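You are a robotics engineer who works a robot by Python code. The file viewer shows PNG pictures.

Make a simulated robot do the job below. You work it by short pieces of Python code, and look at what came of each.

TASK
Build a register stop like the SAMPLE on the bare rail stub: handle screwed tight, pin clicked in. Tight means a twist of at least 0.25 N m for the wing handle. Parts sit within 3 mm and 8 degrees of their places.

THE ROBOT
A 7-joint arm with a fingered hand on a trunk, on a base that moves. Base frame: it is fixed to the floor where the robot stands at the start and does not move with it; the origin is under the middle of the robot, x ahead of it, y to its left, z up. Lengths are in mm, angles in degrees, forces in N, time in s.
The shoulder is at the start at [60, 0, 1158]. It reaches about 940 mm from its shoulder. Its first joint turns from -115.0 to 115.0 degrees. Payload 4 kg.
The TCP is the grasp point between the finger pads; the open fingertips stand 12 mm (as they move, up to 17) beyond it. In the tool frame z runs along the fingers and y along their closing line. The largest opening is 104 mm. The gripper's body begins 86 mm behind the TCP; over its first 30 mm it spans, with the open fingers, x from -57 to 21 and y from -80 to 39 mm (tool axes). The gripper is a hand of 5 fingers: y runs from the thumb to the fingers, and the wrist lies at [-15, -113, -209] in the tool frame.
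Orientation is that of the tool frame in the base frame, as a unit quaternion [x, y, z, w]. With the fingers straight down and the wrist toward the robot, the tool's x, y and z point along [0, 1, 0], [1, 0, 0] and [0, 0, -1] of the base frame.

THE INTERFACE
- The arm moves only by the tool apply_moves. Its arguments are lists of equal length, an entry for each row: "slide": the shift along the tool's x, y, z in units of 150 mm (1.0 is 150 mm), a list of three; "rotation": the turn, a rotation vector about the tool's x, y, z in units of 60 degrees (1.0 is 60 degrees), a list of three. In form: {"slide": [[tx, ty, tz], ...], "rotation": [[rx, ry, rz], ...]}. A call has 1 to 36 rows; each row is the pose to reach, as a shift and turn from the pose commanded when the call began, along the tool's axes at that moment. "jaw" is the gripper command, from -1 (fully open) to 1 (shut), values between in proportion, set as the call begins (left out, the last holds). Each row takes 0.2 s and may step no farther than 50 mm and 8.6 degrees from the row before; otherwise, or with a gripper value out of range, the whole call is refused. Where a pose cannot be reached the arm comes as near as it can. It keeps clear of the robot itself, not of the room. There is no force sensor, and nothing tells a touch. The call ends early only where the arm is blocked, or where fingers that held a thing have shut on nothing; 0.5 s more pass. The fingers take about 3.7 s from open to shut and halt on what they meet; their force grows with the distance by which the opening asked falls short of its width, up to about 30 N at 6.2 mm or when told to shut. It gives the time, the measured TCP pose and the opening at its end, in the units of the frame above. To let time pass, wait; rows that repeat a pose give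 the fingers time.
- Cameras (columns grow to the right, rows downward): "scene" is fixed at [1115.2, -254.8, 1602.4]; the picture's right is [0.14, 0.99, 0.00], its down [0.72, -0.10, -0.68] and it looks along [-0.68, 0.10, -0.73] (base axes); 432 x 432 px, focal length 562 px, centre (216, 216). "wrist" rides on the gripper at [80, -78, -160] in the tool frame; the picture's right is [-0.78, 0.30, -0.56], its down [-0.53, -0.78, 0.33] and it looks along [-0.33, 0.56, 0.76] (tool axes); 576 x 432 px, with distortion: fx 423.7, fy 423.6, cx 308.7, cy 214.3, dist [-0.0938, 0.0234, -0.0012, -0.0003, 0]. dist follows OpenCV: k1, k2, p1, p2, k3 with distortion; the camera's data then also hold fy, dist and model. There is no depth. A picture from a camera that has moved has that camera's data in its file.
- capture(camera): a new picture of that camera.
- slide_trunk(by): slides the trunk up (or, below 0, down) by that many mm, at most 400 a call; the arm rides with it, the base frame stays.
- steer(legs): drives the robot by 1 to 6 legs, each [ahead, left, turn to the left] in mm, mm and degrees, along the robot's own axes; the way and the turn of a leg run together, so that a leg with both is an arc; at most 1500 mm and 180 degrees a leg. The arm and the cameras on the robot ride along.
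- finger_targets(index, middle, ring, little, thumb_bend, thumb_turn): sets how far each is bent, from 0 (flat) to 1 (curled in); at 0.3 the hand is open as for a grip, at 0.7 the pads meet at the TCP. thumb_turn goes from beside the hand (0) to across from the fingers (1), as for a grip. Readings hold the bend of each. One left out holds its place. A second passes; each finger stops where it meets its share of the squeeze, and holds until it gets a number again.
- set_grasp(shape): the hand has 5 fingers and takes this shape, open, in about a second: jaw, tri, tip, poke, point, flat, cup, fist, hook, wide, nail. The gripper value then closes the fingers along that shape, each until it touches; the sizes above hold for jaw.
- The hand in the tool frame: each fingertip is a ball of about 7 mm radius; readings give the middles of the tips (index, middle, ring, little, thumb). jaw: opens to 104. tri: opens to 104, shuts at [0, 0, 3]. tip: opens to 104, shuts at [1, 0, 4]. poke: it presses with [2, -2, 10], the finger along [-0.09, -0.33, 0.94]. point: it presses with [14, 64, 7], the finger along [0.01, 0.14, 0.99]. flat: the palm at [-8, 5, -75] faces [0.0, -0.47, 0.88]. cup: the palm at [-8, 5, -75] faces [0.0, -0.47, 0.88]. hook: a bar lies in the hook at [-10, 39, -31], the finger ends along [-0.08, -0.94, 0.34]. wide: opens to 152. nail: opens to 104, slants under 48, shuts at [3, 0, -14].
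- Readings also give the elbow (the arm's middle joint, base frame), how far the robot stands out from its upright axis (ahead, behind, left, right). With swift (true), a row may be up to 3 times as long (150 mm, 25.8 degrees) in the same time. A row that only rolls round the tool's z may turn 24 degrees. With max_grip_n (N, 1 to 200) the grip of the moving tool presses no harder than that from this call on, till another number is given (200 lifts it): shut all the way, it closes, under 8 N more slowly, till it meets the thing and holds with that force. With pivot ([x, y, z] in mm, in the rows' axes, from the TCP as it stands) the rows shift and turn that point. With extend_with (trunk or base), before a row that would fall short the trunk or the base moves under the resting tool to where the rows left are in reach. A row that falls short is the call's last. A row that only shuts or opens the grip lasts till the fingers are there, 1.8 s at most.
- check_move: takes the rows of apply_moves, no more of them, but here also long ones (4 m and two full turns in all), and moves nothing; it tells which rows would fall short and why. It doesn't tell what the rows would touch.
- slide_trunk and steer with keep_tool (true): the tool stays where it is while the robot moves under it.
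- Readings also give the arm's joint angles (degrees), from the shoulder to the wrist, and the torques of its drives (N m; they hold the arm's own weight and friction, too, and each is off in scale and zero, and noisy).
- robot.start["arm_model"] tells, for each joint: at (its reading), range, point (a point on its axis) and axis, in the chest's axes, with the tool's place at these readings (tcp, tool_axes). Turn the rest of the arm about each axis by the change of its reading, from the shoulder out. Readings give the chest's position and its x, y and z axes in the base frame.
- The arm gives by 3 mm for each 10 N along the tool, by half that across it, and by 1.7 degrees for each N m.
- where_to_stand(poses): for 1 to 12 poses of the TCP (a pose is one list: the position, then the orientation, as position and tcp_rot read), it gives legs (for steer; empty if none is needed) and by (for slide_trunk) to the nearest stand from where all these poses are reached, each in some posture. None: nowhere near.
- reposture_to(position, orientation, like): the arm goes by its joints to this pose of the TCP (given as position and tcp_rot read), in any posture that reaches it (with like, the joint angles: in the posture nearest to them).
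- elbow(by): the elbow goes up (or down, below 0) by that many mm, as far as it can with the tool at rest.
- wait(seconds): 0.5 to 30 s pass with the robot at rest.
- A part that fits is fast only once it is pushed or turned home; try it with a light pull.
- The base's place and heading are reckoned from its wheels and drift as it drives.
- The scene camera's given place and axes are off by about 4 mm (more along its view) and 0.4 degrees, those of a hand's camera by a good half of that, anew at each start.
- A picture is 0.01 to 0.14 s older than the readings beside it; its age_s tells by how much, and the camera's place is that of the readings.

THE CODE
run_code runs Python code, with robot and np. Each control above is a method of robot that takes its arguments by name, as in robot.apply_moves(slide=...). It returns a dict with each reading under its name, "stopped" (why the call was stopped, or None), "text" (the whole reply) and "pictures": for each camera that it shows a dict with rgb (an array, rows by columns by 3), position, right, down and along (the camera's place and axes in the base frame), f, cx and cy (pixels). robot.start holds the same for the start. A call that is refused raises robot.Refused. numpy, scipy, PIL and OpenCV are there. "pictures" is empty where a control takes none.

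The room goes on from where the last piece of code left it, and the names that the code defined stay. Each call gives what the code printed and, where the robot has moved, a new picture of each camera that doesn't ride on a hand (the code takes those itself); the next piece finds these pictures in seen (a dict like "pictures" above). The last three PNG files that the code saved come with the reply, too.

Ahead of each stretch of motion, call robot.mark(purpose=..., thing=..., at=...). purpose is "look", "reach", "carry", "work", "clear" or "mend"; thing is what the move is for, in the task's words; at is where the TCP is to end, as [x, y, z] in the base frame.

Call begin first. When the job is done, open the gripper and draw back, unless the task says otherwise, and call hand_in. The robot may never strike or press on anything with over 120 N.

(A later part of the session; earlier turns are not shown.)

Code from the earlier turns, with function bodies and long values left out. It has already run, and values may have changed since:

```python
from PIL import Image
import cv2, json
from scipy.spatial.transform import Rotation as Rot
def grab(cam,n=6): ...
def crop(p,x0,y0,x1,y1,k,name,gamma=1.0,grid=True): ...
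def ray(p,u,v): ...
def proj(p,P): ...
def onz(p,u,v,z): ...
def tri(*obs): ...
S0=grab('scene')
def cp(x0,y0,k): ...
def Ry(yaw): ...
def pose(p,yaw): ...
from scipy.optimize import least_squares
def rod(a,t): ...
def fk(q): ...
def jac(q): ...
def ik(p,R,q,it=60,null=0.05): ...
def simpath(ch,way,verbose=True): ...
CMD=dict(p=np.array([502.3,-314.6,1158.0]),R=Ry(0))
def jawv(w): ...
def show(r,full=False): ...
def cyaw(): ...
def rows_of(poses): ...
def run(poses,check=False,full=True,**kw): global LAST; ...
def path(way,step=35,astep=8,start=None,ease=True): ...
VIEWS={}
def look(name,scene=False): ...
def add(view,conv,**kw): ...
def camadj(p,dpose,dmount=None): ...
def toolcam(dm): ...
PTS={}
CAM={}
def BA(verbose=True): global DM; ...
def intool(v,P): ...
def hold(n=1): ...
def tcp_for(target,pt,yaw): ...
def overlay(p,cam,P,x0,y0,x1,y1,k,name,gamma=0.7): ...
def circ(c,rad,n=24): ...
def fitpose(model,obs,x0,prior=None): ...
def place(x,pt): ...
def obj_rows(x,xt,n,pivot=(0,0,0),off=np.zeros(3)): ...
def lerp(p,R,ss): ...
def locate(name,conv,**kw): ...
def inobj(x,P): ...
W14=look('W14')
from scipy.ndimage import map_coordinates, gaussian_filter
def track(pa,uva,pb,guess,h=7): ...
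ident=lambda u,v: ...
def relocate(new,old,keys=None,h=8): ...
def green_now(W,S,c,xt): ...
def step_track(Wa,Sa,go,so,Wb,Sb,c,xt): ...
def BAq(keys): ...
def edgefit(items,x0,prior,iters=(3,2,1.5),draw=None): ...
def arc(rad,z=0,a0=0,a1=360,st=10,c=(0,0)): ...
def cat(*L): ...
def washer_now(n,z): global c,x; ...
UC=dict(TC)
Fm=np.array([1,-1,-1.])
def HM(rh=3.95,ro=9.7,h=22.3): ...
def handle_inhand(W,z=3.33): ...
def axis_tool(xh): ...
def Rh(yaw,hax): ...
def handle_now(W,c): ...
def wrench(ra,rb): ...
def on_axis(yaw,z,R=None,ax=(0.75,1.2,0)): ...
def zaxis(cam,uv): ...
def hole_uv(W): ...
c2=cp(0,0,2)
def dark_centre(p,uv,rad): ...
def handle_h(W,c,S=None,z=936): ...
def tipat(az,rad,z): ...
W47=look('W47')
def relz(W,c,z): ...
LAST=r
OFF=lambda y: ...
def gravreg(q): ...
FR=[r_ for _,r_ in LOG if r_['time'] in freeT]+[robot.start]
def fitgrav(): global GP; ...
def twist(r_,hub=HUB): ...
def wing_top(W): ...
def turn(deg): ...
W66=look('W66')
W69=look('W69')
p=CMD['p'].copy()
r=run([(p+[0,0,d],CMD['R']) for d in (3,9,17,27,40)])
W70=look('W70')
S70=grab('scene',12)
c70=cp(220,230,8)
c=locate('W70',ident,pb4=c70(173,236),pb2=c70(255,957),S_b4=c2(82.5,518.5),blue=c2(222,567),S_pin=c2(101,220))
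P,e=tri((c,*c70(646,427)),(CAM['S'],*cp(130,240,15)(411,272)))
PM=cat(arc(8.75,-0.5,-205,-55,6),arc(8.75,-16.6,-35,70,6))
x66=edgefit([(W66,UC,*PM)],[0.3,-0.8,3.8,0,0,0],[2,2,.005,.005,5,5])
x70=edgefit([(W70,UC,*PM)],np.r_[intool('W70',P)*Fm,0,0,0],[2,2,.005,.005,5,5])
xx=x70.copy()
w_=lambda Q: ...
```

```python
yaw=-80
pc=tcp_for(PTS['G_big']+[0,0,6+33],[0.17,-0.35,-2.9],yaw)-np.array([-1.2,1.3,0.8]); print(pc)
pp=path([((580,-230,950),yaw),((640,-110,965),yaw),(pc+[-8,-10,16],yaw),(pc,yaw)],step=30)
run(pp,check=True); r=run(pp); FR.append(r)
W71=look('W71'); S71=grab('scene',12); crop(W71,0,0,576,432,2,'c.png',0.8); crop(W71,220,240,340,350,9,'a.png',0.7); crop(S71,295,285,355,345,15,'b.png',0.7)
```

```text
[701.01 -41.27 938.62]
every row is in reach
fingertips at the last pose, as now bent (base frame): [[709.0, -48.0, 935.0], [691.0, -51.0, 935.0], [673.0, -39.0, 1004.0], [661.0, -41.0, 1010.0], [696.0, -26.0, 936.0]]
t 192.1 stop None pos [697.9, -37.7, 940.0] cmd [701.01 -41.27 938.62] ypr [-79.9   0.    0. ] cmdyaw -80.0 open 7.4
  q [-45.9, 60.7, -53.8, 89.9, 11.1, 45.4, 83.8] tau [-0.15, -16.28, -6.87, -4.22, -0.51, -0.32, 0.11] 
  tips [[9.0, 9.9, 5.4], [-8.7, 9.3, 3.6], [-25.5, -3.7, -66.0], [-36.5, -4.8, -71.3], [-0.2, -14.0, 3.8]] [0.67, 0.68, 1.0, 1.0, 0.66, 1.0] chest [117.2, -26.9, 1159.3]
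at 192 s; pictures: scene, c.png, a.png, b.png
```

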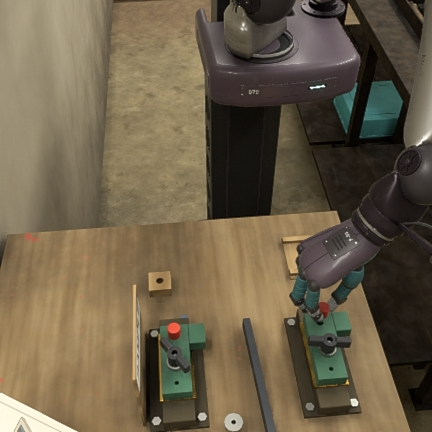

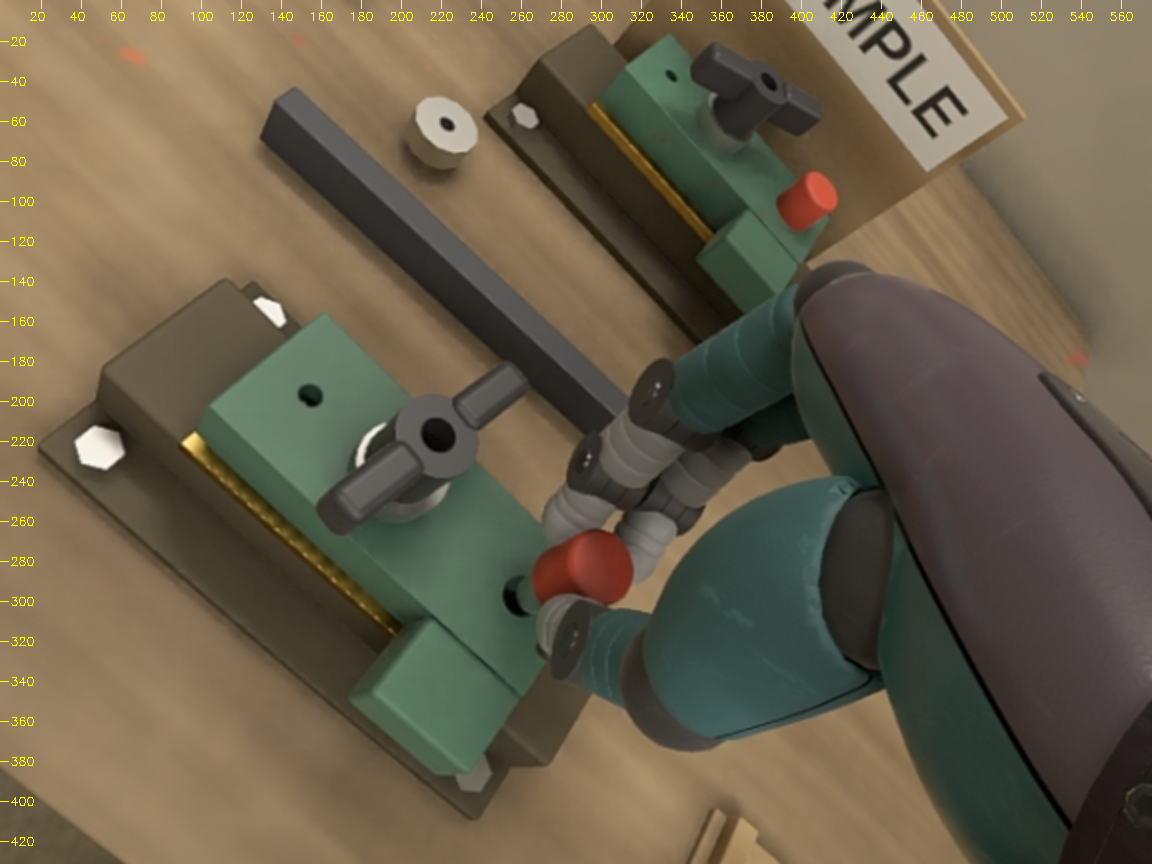

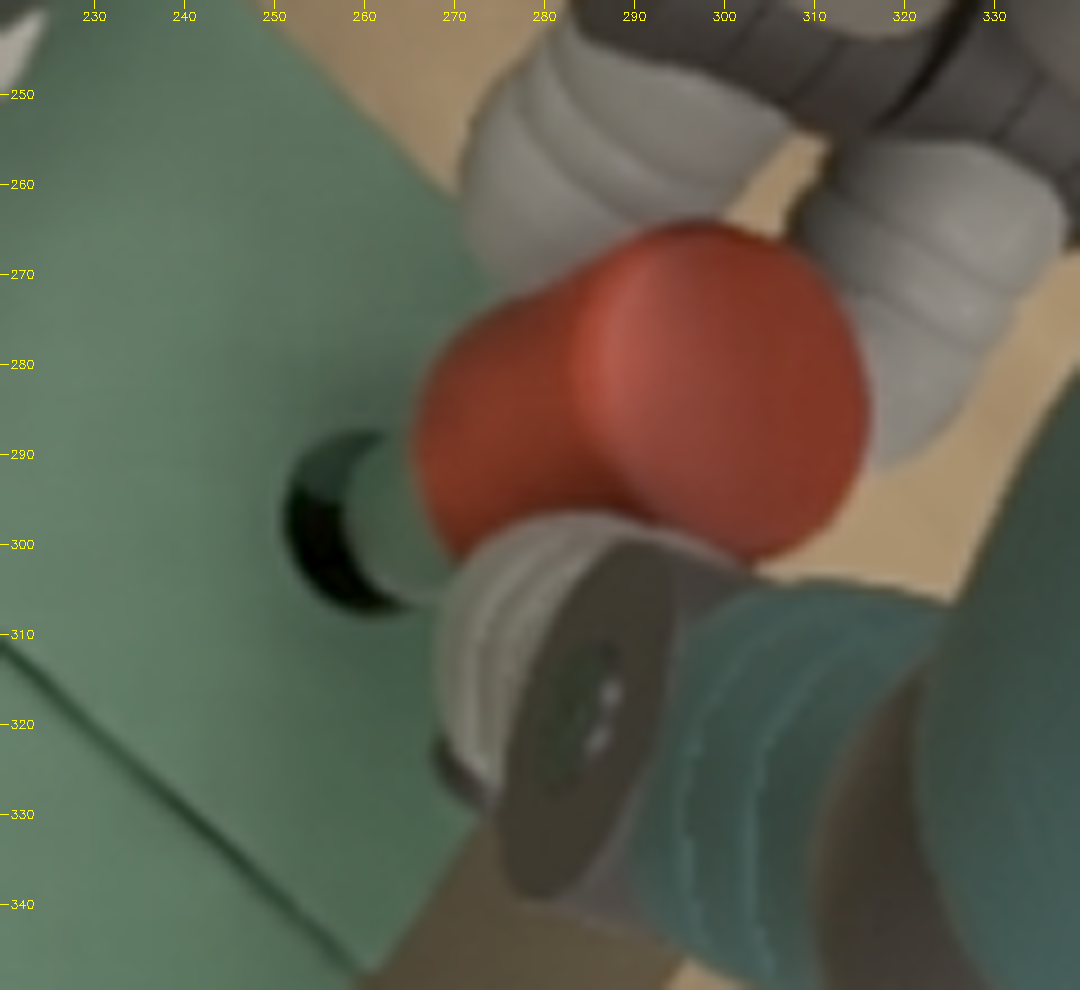

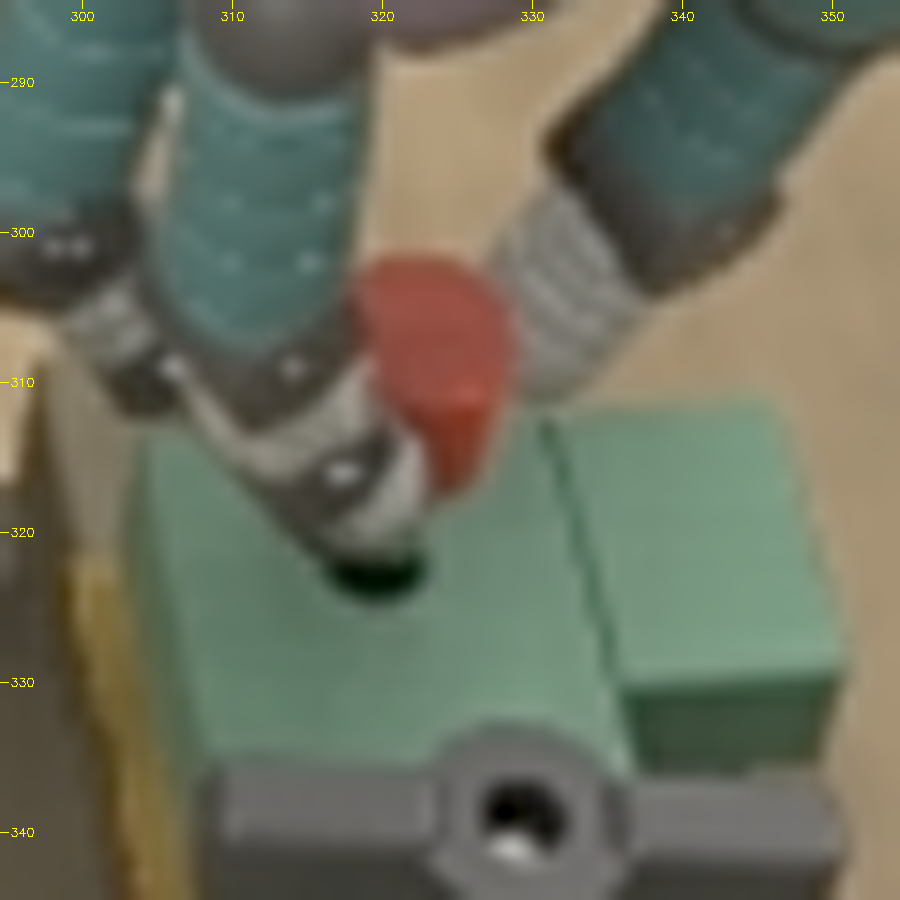

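```python
c=locate('W71',c2,bolt4=(99.5,447.5),G_small=(310.5,395),G_c2=(324,311),G_c3=(207,404),rail_c3=(102,372),rail_c4=(226,276),spacer=(447,124),S_b3=(525,116),S_small=(671.5,75.5),S_handle=(769,82))
xhole=edgefit([(W71,c,*arc(5.5,0,-30,125,8))],np.r_[PTS['G_big'],0,0,0],[2,2,.005,.005,.005,.005])
handle_h(W71,c,None,933.5)
def red_edge(p,cen,angs,rmax):
    I=p['rgb'].astype(float); Q=(I[...,0]-1.25*I[...,1]); out=[]
    for a in np.radians(angs):
        s=np.arange(1,rmax,0.1); v=map_coordinates(Q,[cen[1]+s*np.sin(a),cen[0]+s*np.cos(a)],order=3); g=v[10:]-v[:-10]; k=np.argmax(v[5:-5]<0.45*v[:20].mean()); lo=max(k-25,0); j=lo+g[lo:k+25].argmin(); out.append((cen[0]+s[5+j]*np.cos(a),cen[1]+s[5+j]*np.sin(a)))
    return np.array(out)
TH=np.linspace(0,2*np.pi,180,endpoint=False); DIRS=np.stack([np.cos(TH),np.sin(TH)],1)
def sdist(pts,uv): return (pts@DIRS.T-(uv@DIRS.T).max(0)).max(1)
def head(R,H,rho=1.2): return np.vstack([arc(R-rho+rho*np.cos(t),z0+sg*rho*np.sin(t),st=5)[0] for t in (0,.4,.8,1.2) for z0,sg in ((-rho,1),(-H+rho,-1))])
E66=red_edge(W66,(293,282),np.arange(0,360,8),36); E71=red_edge(W71,(291,285),np.r_[np.arange(145,410,6)],36); E14=red_edge(W14,(96,124),np.arange(0,360,8),36)
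ES70=red_edge(S70,(157.3,259),np.arange(-150,85,15),13); ES71=red_edge(S71,(323.5,308),np.arange(-110,90,15),13); ES0=red_edge(S0,(158.7,276),np.arange(0,360,15),12)
c71=cp(220,240,9); K71=np.array([c71(*q) for q in [(385,440),(358,465),(345,500),(345,535),(357,567),(382,594),(410,603)]]); KS=np.array([cp(145,248,28)(*q) for q in [(330,670),(390,706),(450,693)]])
def tw(c,Q): return c['tcp']+(Q*Fm)@c['Rt'].T
def f(v):
    R,H,L,rs=v[:4]; xh=np.r_[v[4:7],0,v[7:9]]; Hd=head(R,H); Sh=np.vstack([arc(rs,-L,st=5)[0],arc(rs,-H,st=5)[0]]); P0_=np.r_[v[9:11],PTS['pin_top'][2]+v[13]]
    return np.r_[sdist(E66,proj(UC,Hd+np.r_[v[11:13],3.8+v[13]])),sdist(E14,proj(CAM['W14'],Hd+P0_)),sdist(ES0,proj(CAM['S'],Hd+P0_)),
      sdist(E71,proj(UC,place(xh,Hd))),2*sdist(K71,proj(UC,place(xh,Sh))),sdist(ES70,proj(CAM['S'],tw(CAM['W70'],place(xh,Hd)))),sdist(ES71,proj(CAM['S'],tw(c,place(xh,Hd)))),sdist(KS,proj(CAM['S'],tw(CAM['W70'],place(xh,Sh)))),(rs-5)/1,v[13]]/0.3
so=least_squares(f,[9,17,33,5,0.17,0.35,2.9,0,0,*PTS['pin_top'][:2],0.3,-0.8,0],loss='soft_l1'); v=so.x; print(v,np.sqrt(np.diag(np.linalg.pinv(so.jac.T@so.jac))),0.3*np.sqrt(np.mean(so.fun**2)))
PR,PH,PL=v[:3]; xp=np.r_[v[4:7],0,v[7:9]]; tip=tw(c,place(xp,[0,0,-PL])); top=tw(c,xp[:3]); print('tip-hole',tip-xhole[:3],'top-hole',top-xhole[:3])
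overlay(W71,UC,place(xp,np.vstack([arc(PR,-1)[0],arc(PR,-PH+1)[0],arc(v[3],-PL)[0]])),240,250,330,320,12,'a.png',0.7)
```

```text
W71 d [ 0.43 -0.07 -0.06  0.05 -0.12 -0.  ] tcp [699.42 -39.83 939.67] tcp-cmd [-1.59  1.44  1.05] res 1.61
edgefit [699.64 -39.66 903.32  -0.     0.     0.  ] sd [0.07 0.07 0.   0.   0.   0.  ] n [20] rms 0.10
wrist z (np.float64(933.3), array([-0.22, -0.26]))
[   8.89   18.35   32.7     5.     -0.13   -0.21    2.62    0.43    2.25
  564.66 -263.06    0.53   -1.09    0.9 ] [0.02 0.12 0.53 0.13 0.14 0.14 0.18 0.49 0.57 0.09 0.06 0.09 0.09 0.17] 0.2242538711626452
tip-hole [-0.7   0.8   6.29] top-hole [-0.32 -0.39 38.97]
at 192 s; pictures: a.png
```

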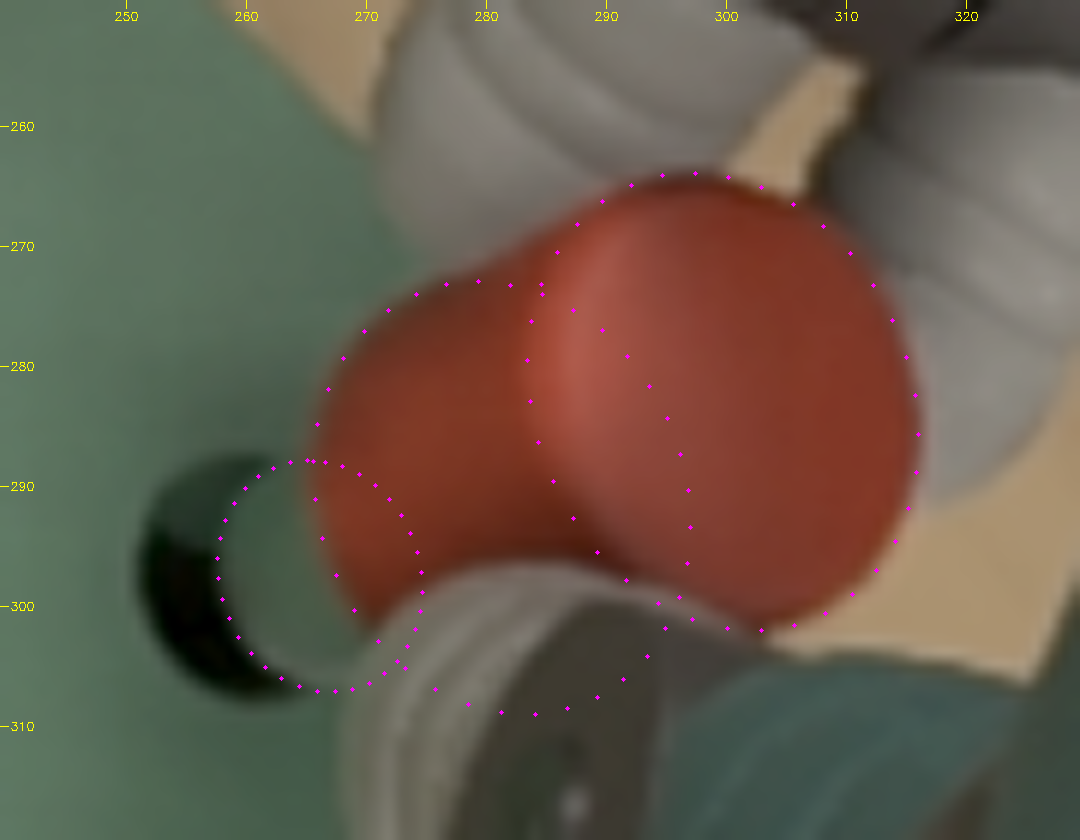

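```python
print(CMD['p'], CMD['R'].as_quat())
print(xp, tip, top, xhole)
print(PR,PH,PL)
print({k:v for k,v in LAST.items() if k not in ('pictures','text')})
```

```text
[701.01 -41.27 938.62] [1.   0.09 0.   0.  ]
[-0.13 -0.21  2.62  0.    0.43  2.25] [698.95 -38.86 909.61] [699.32 -40.05 942.29] [699.64 -39.66 903.32  -0.     0.     0.  ]
8.885316142214847 18.34770895257232 32.70452121282387
{'stopped': None, 'time': 192.1, 'position': [697.9, -37.7, 940.0], 'tcp_rot': [0.996, 0.088, 0.0, 0.0], 'opening': 7.4, 'shape': 'tri', 'bend': [0.67, 0.68, 1.0, 1.0, 0.66, 1.0], 'fingertips': [[9.0, 9.9, 5.4], [-8.7, 9.3, 3.6], [-25.5, -3.7, -66.0], [-36.5, -4.8, -71.3], [-0.2, -14.0, 3.8]], 'joint angles': [-45.9, 60.7, -53.8, 89.9, 11.1, 45.4, 83.8], 'joint torques': [-0.15, -16.28, -6.87, -4.22, -0.51, -0.32, 0.11], 'elbow': [384.3, 192.3, 1329.1], "joints allow a turn about the tool's z of": [110.0, -280.0], 'trunk travel left (down, up)': [-738.0, 252.0], 'robot x, y, heading': [113.5, -26.1, 0.1], 'stands out': [614.0, 276.0, 303.0, 276.0], 'chest position': [117.2, -26.9, 1159.3], 'chest axes': [[1.0, 0.0014, -0.0018], [-0.0015, 1.0, -0.0014], [0.0018, 0.0014, 1.0]]}
at 192 s; pictures: none, as the robot has not moved
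```

```python
c=CAM['W71']
print(c.keys())
uv=proj(c,tip)[0]; print(uv, proj(c,top), proj(c,xhole[:3]))
x0,y0=int(uv[0])-60,int(uv[1])-80
crop(VIEWS['W71'],x0,y0,x0+130,y0+120,7,'a.png',0.8)
Image.fromarray(cv2.resize(VIEWS['W71']['rgb'].astype(np.uint8),None,fx=1.8,fy=1.8,interpolation=cv2.INTER_CUBIC)).save('b.png')
print(c['tcp'],c['Rt'].as_quat() if hasattr(c['Rt'],'as_quat') else c['Rt'])
w0=twist(LAST,(0,0,0))
```

```text
dict_keys(['position', 'right', 'down', 'along', 'f', 'cx', 'cy', 'fy', 'dist', 'model', 'age_s', 'rgb', 'cmd', 'read', 'tcp', 'Rt'])
[266.28 297.46] [[301.37 282.2 ]] [[260.32 297.55]]
[699.42 -39.83 939.67] [[ 0.98  0.17  0.  ]
 [ 0.17 -0.98 -0.  ]
 [ 0.    0.   -1.  ]]
d [ 0.13  0.01  0.23 -0.07  0.08 -0.04  0.04] wrench [ 0.37  0.06 -0.55  0.01  0.   -0.05] sd [0.55 0.48 0.82 0.08 0.08 0.06]
at 192 s; pictures: a.png, b.png
```

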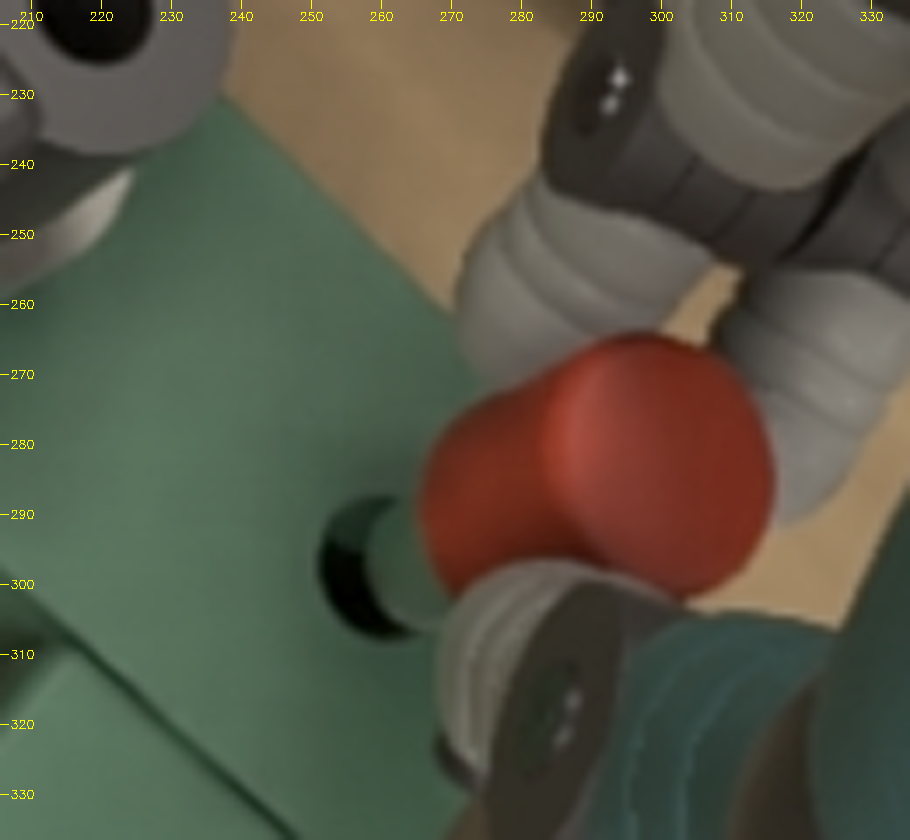

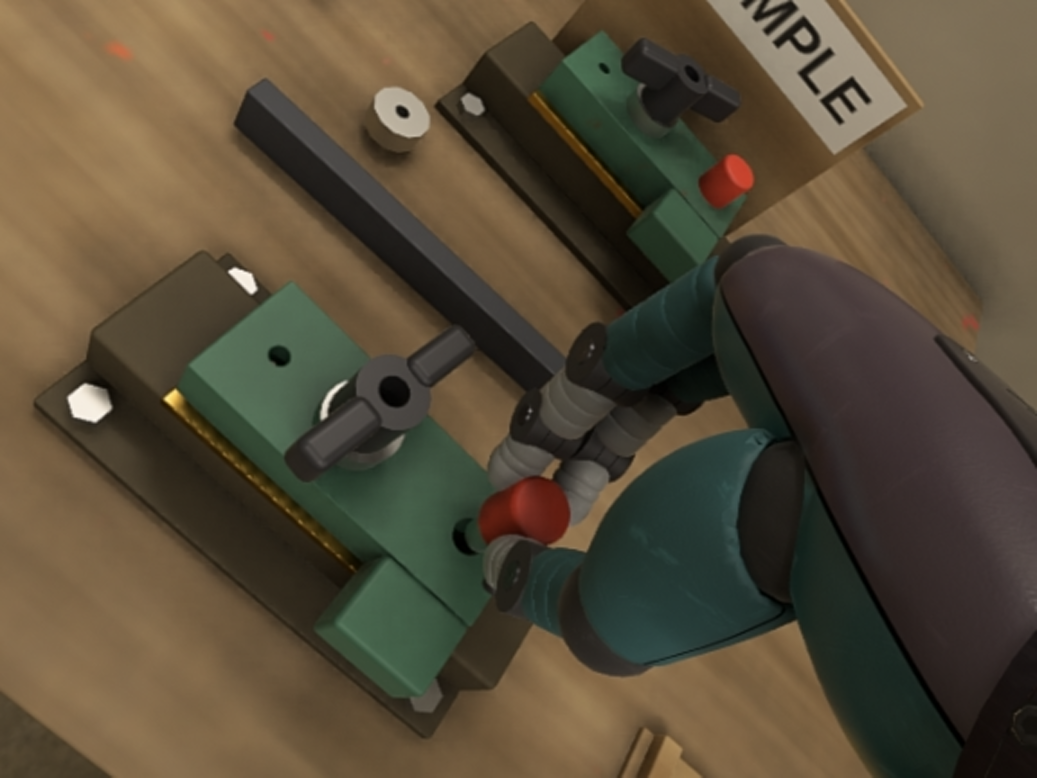

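```python
ax=(top-tip)/np.linalg.norm(top-tip)
rv=np.cross(ax,[0,0,1.])*0.8
dR=Rot.from_rotvec(rv); print(np.degrees(rv))
tcp=c['tcp']
tip2=tcp+dR.apply(tip-tcp)
sh=np.array([699.7,-39.65,904.0])-tip2
print('shift',sh)
Rn=dR*CMD['R']; pn=CMD['p']+sh
robot.mark(purpose='carry',thing='pin',at=[699.7,-39.6,918.5])
r=run(lerp(pn,Rn,[0.45,0.8,1.0]))
w=twist(r,(0,0,0))
look('W72'); c=relocate('W72','W71')
uv=proj(c,PTS['G_big'])[0]
x0,y0=int(uv[0])-40,int(uv[1])-60
crop(VIEWS['W72'],x0,y0,x0+110,y0+100,9,'a.png',0.7)
print(uv)
```

```text
[-1.67 -0.52  0.  ]
shift [ 0.48  0.09 -5.59]
t 192.9 stop None pos [698.7, -39.7, 932.7] cmd [701.49 -41.18 933.03] ypr [-79.9   -1.73   0.08] cmdyaw -80.0 open 7.4
  q [-46.7, 62.5, -54.4, 89.5, 10.6, 45.2, 85.4] tau [-0.46, -15.92, -7.63, -3.82, -0.71, -0.11, 0.12] 
  tips [[9.0, 9.9, 5.4], [-8.7, 9.3, 3.6], [-25.5, -3.7, -66.0], [-36.5, -4.8, -71.3], [-0.2, -14.0, 3.8]] [0.67, 0.68, 1.0, 1.0, 0.66, 1.0] chest [117.1, -26.7, 1159.3]
d [-0.18  0.51 -0.38  0.12 -0.11  0.15  0.05] wrench [-0.41 -0.15  0.49 -0.04 -0.   -0.07] sd [0.55 0.49 0.81 0.08 0.08 0.07]
W72 d [ 0.69 -1.2   1.03  0.11 -0.12  0.  ] tcp [700.35 -40.17 933.7 ] tcp-cmd [-1.14  1.01  0.67] res 1.61
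[265.66 298.41]
at 193 s; pictures: scene, a.png
```

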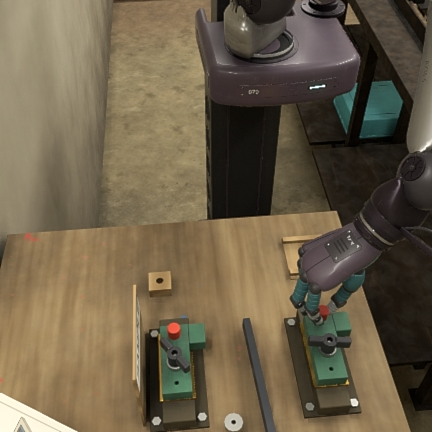

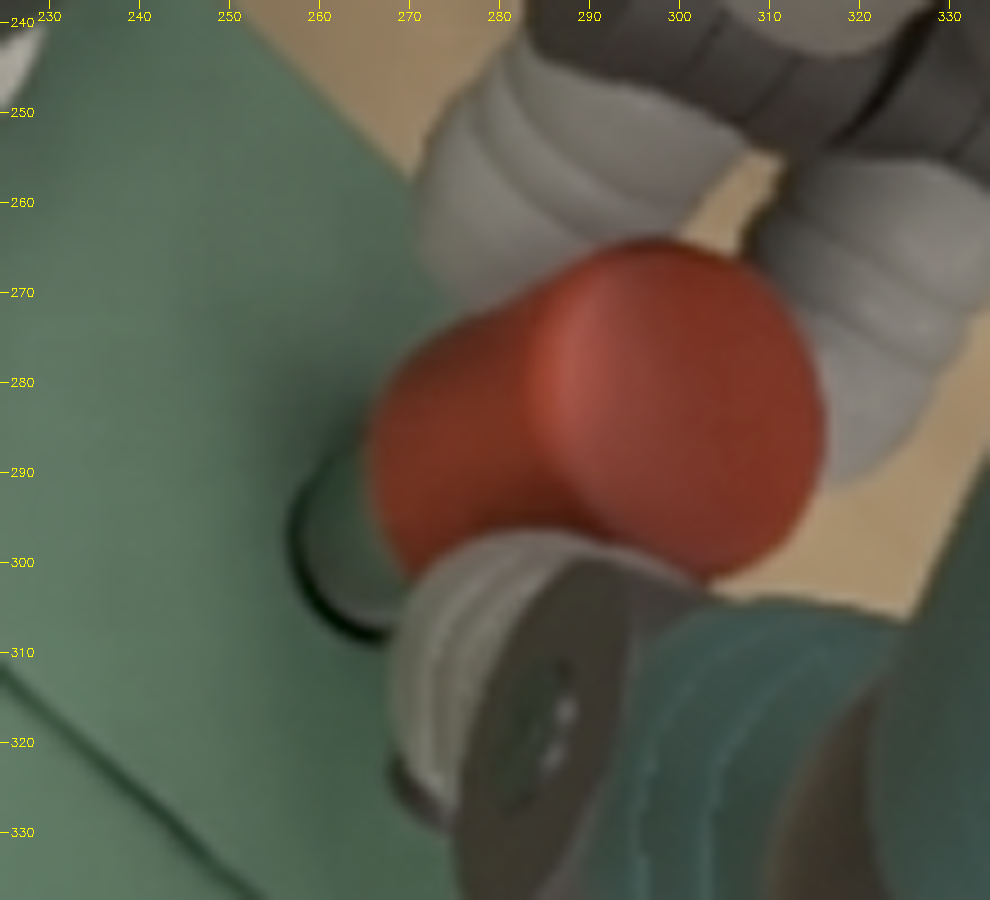

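```python
c71=CAM['W71']
tipT=(tip-c71['tcp'])@c71['Rt']; topT=(top-c71['tcp'])@c71['Rt']
def pinw(c): return c['tcp']+c['Rt']@tipT, c['tcp']+c['Rt']@topT
t2,p2=pinw(c); print(t2,p2,tipT,topT)
P,T=arc(5.45,0,st=10)
uvh=proj(c,P+xhole[:3])
for a,u in zip(np.degrees(np.arctan2(P[:,1],P[:,0])),uvh): print(int(round(a)),u,end='; ')
```

```text
[700.   -40.08 903.63] [700.24 -40.32 936.33] [-0.38 -1.07 30.05] [-0.13  0.21 -2.62]
0 [258.22 292.1 ]; 10 [257.45 293.63]; 20 [256.93 295.33]; 30 [256.7  297.13]; 40 [256.76 298.99]; 50 [257.1  300.84]; 60 [257.73 302.62]; 70 [258.61 304.29]; 80 [259.73 305.78]; 90 [261.04 307.04]; 100 [262.51 308.05]; 110 [264.08 308.76]; 120 [265.71 309.16]; 130 [267.34 309.24]; 140 [268.93 308.99]; 150 [270.42 308.43]; 160 [271.78 307.57]; 170 [272.95 306.45]; 180 [273.92 305.1 ]; -170 [274.64 303.56]; -160 [275.11 301.88]; -150 [275.3  300.11]; -140 [275.21 298.3 ]; -130 [274.86 296.5 ]; -120 [274.24 294.78]; -110 [273.39 293.17]; -100 [272.31 291.72]; -90 [271.05 290.48]; -80 [269.63 289.48]; -70 [268.11 288.75]; -60 [266.52 288.32]; -50 [264.91 288.19]; -40 [263.33 288.38]; -30 [261.83 288.89]; -20 [260.45 289.69]; -10 [259.23 290.77];
at 193 s; pictures: none, as the robot has not moved
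```

```python
VIEWS['W72b']=dict(VIEWS['W72']); VIEWS['W72b']['rgb']=grab('wrist',16)['rgb']
Ph=arc(5.45,0,-60,150,15)[0]+xhole[:3]
Pt=arc(5.0,0,-60,150,15)[0]+t2
x0,y0,k=248,278,24
crop(VIEWS['W72b'],x0,y0,x0+38,y0+38,k,'a.png',0.6)
im=np.array(Image.open('a.png'))
for P_,col in ((Ph,(255,0,255)),(Pt,(0,255,255))):
    for u,v in proj(c,P_): cv2.circle(im,(int((u-x0+.5)*k),int((v-y0+.5)*k)),3,col,-1)
Image.fromarray(im).save('b.png')
```

```text
at 193 s; pictures: a.png, b.png
```

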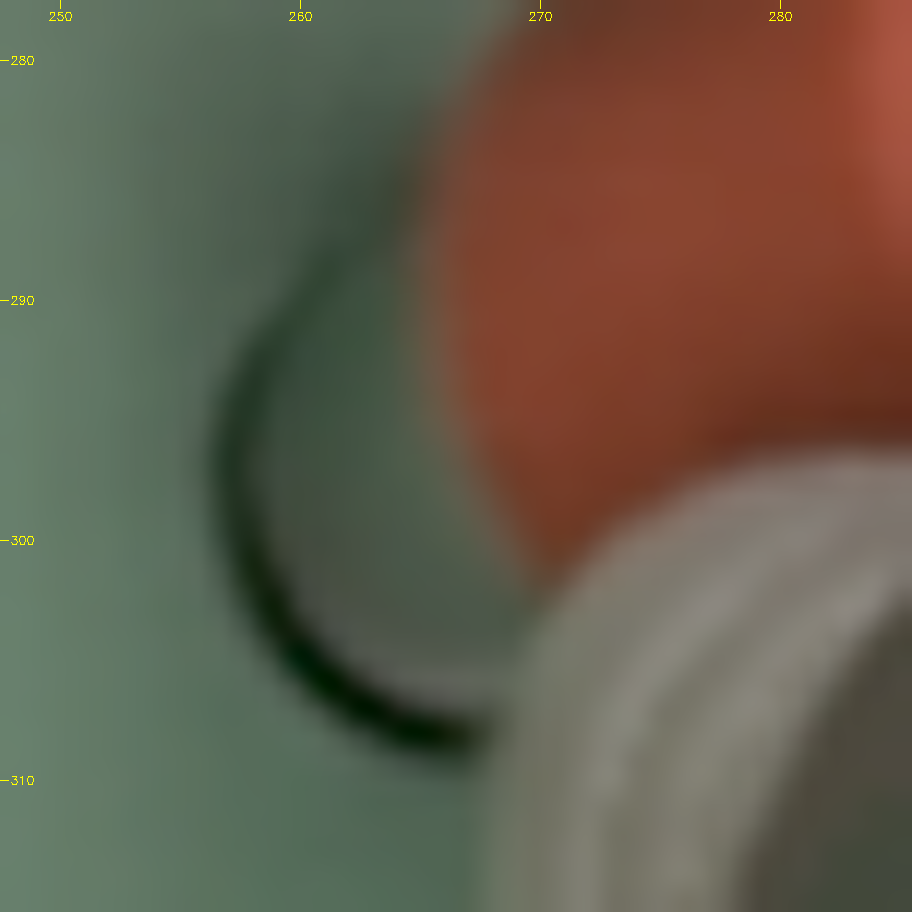

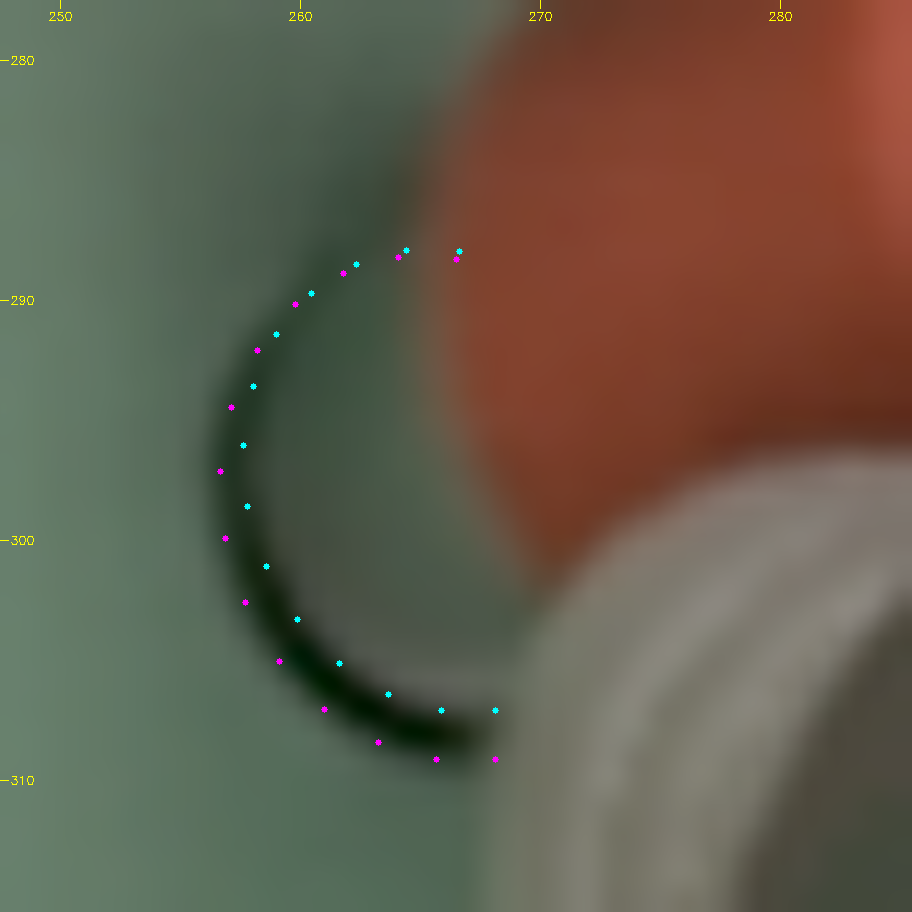

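```python
p0=CMD['p'].copy(); R_=CMD['R']
r=run([(p0+[-0.35,0.4,-0.2],R_),(p0+[-0.35,0.4,-1.5],R_),(p0+[-0.35,0.4,-3],R_),(p0+[-0.35,0.4,-4.5],R_)])
w=twist(r,(0,0,0))
look('W73'); c=relocate('W73','W72')
print(pinw(c))
crop(VIEWS['W73'],225,238,335,338,9,'a.png',0.7)
```

```text
t 194.3 stop None pos [698.3, -38.5, 929.9] cmd [701.14 -40.78 928.53] ypr [-79.9   -1.73   0.08] cmdyaw -80.0 open 7.8
  q [-46.7, 63.0, -54.1, 89.5, 10.8, 44.8, 85.6] tau [-0.02, -14.99, -6.31, -3.17, -0.5, -0.07, 0.07] 
  tips [[9.2, 9.8, 3.8], [-8.7, 9.3, 3.6], [-25.5, -3.7, -66.0], [-36.5, -4.8, -71.3], [-0.2, -14.0, 3.8]] [0.67, 0.68, 1.0, 1.0, 0.66, 1.0] chest [116.9, -26.8, 1159.3]
d [0.26 1.49 0.95 0.7  0.1  0.19 0.  ] wrench [-0.21 -0.6  -3.15 -0.03  0.   -0.04] sd [0.55 0.49 0.82 0.08 0.08 0.07]
W73 d [ 0.75 -1.36  0.87  0.08 -0.12  0.04] tcp [699.87 -39.64 929.64] tcp-cmd [-1.27  1.14  1.11] res 1.55
(array([699.56, -39.59, 899.57]), array([699.75, -39.79, 932.27]))
at 194 s; pictures: scene, a.png
```

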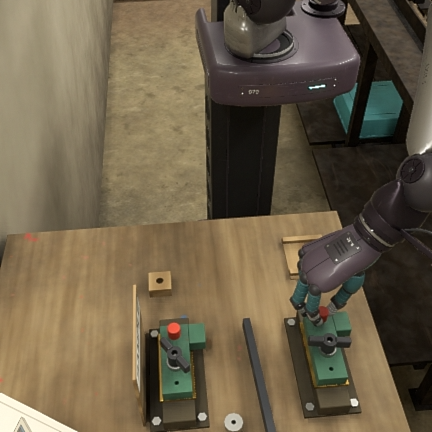

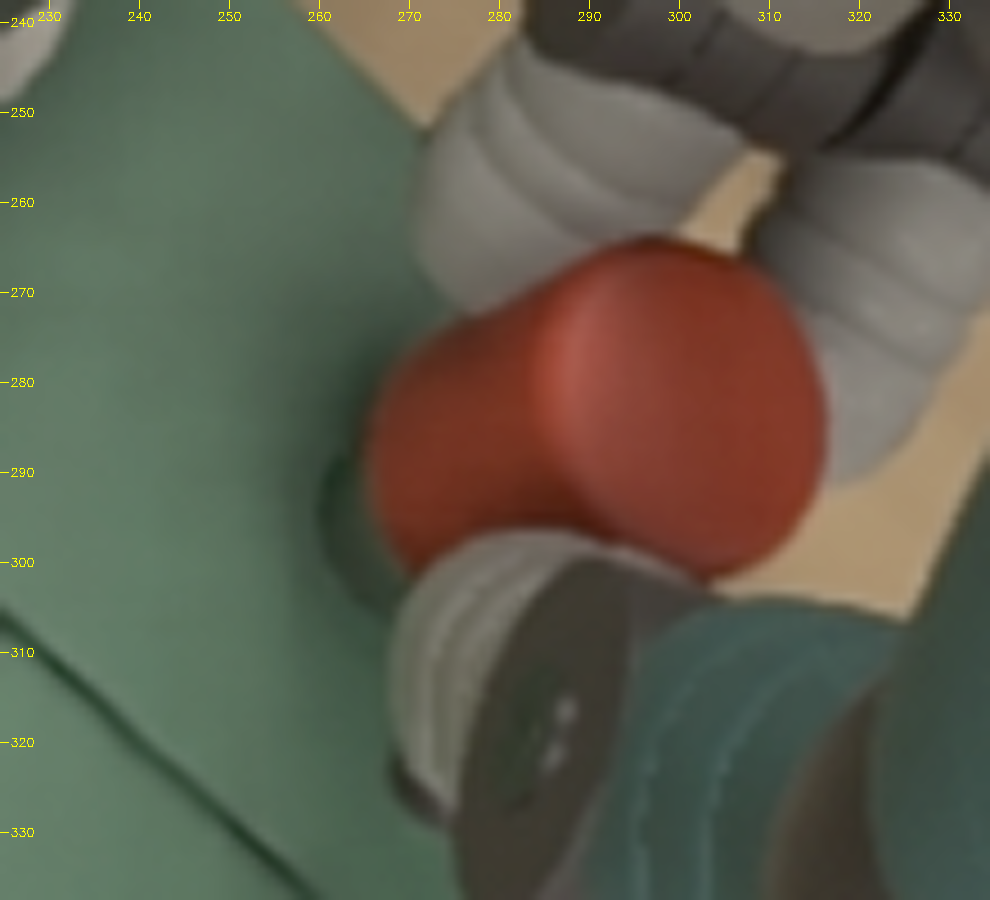

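```python
robot.mark(purpose='work',thing='pin',at=[699.7,-39.6,918.5])
p0=CMD['p'].copy(); R_=CMD['R']
r=run([(p0+[0,0,-d],R_) for d in (1.5,3,4.5,6,7.5)],jaw=1,max_grip_n=30)
w=twist(r,(0,0,0))
look('W74'); c=relocate('W74','W73')
print(pinw(c))
crop(VIEWS['W74'],225,238,335,338,9,'a.png',0.7)
```

```text
t 195.5 stop None pos [698.8, -37.2, 929.2] cmd [701.14 -40.78 921.03] ypr [-79.91  -1.87   0.3 ] cmdyaw -80.0 open 1.5
  q [-46.7, 63.3, -54.0, 89.3, 11.0, 44.6, 85.8] tau [2.06, -10.68, -4.12, 0.41, -0.29, 0.43, -0.03] 
  tips [[12.2, 13.7, 6.2], [-10.6, -3.5, -2.1], [-24.2, -5.1, -66.4], [-36.9, -5.7, -70.8], [-1.1, -5.9, 0.3]] [0.61, 0.74, 1.0, 1.0, 0.68, 1.0] chest [116.7, -26.2, 1159.6]
d [ 2.34  5.85  3.15  4.26  0.31  0.69 -0.1 ] wrench [ -0.97  -4.8  -13.8   -0.02  -0.02  -0.04] sd [0.55 0.49 0.82 0.08 0.08 0.07]
W74 d [ 2.15  0.54  0.01  0.13 -0.04 -0.05] tcp [701.28 -37.41 928.15] tcp-cmd [0.14 3.37 7.12] res 1.55
(array([701.1 , -37.31, 898.07]), array([701.15, -37.55, 930.78]))
at 196 s; pictures: scene, a.png
```

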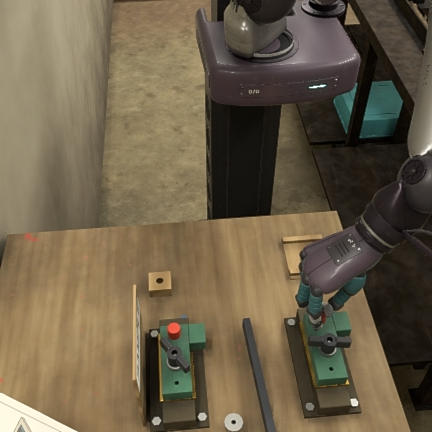

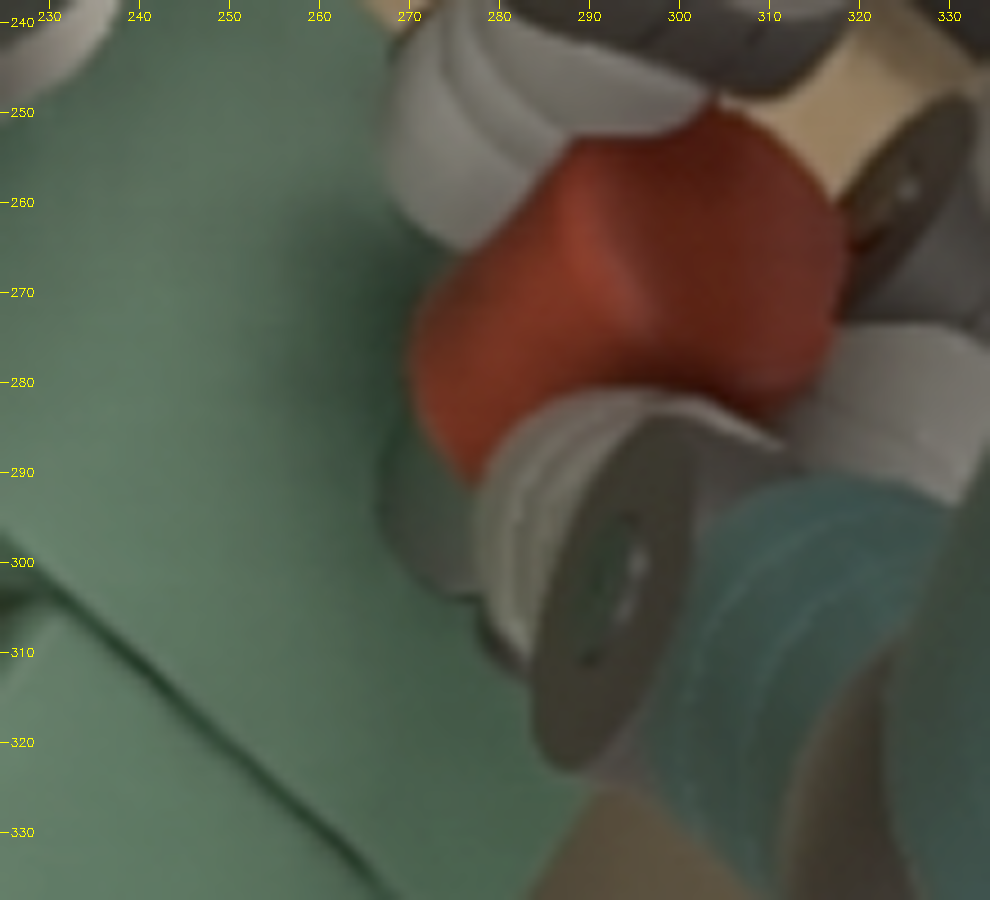

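```python
Image.fromarray(cv2.resize(VIEWS['W74']['rgb'].astype(np.uint8),None,fx=1.8,fy=1.8,interpolation=cv2.INTER_CUBIC)).save('a.png')
s=grab('scene',12); crop(s,290,285,360,355,13,'b.png',0.7)
# silhouette points from the picture (crop 225,238, k=9)
pp=np.array([(412,340),(409,365),(414,400),(435,445),(465,482),(425,300),(455,265),(510,215),(545,170),(730,106),(770,124),(810,165),(840,215),(848,255),(838,320),(815,375)])/9+[225-.5,238-.5]
Hd=head(PR,PH)
def f(x): 
    uv=proj(c,place(np.r_[x[:3],0,x[3:]],Hd))
    t=place(np.r_[x[:3],0,x[3:]],np.array([[0,0,-PL]]))[0]; a=(x[:3]-t)/PL
    m=t+a*(903.3-t[2])/a[2]
    return np.r_[sdist(pp,uv)/0.4,(m[:2]-xhole[:2])/0.3]
so=least_squares(f,[700,-42,932,0,5]); x=so.x; print(x,np.sqrt(np.diag(np.linalg.inv(so.jac.T@so.jac))),so.fun)
xx=np.r_[x[:3],0,x[3:]]; print('tip',place(xx,np.array([[0,0,-PL]])))
overlay(VIEWS['W74'],c,place(xx,np.vstack([arc(PR,0)[0],arc(PR,-PH)[0],arc(5,-PL)[0]])),245,228,345,328,9,'c.png')
ft=np.array(LAST['fingertips']); print(c['tcp']+ft@c['Rt'].T)
```

```text
[704.71 -46.49 931.16   9.56  13.33] [0.43 1.08 1.05 0.72 2.7 ] [-0.11  0.47  0.82  0.5   0.19  0.08 -0.38 -2.44 -1.3   0.64  1.99  1.16
  0.45 -1.18 -3.69  0.1   1.24 -0.46]
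tip [[699.43 -38.95 899.78]]
[[715.75 -48.94 922.48]
 [690.2  -35.75 930.06]
 [675.72 -34.62 994.18]
 [663.05 -36.12 998.46]
 [699.17 -31.8  927.66]]
at 196 s; pictures: a.png, b.png, c.png
```

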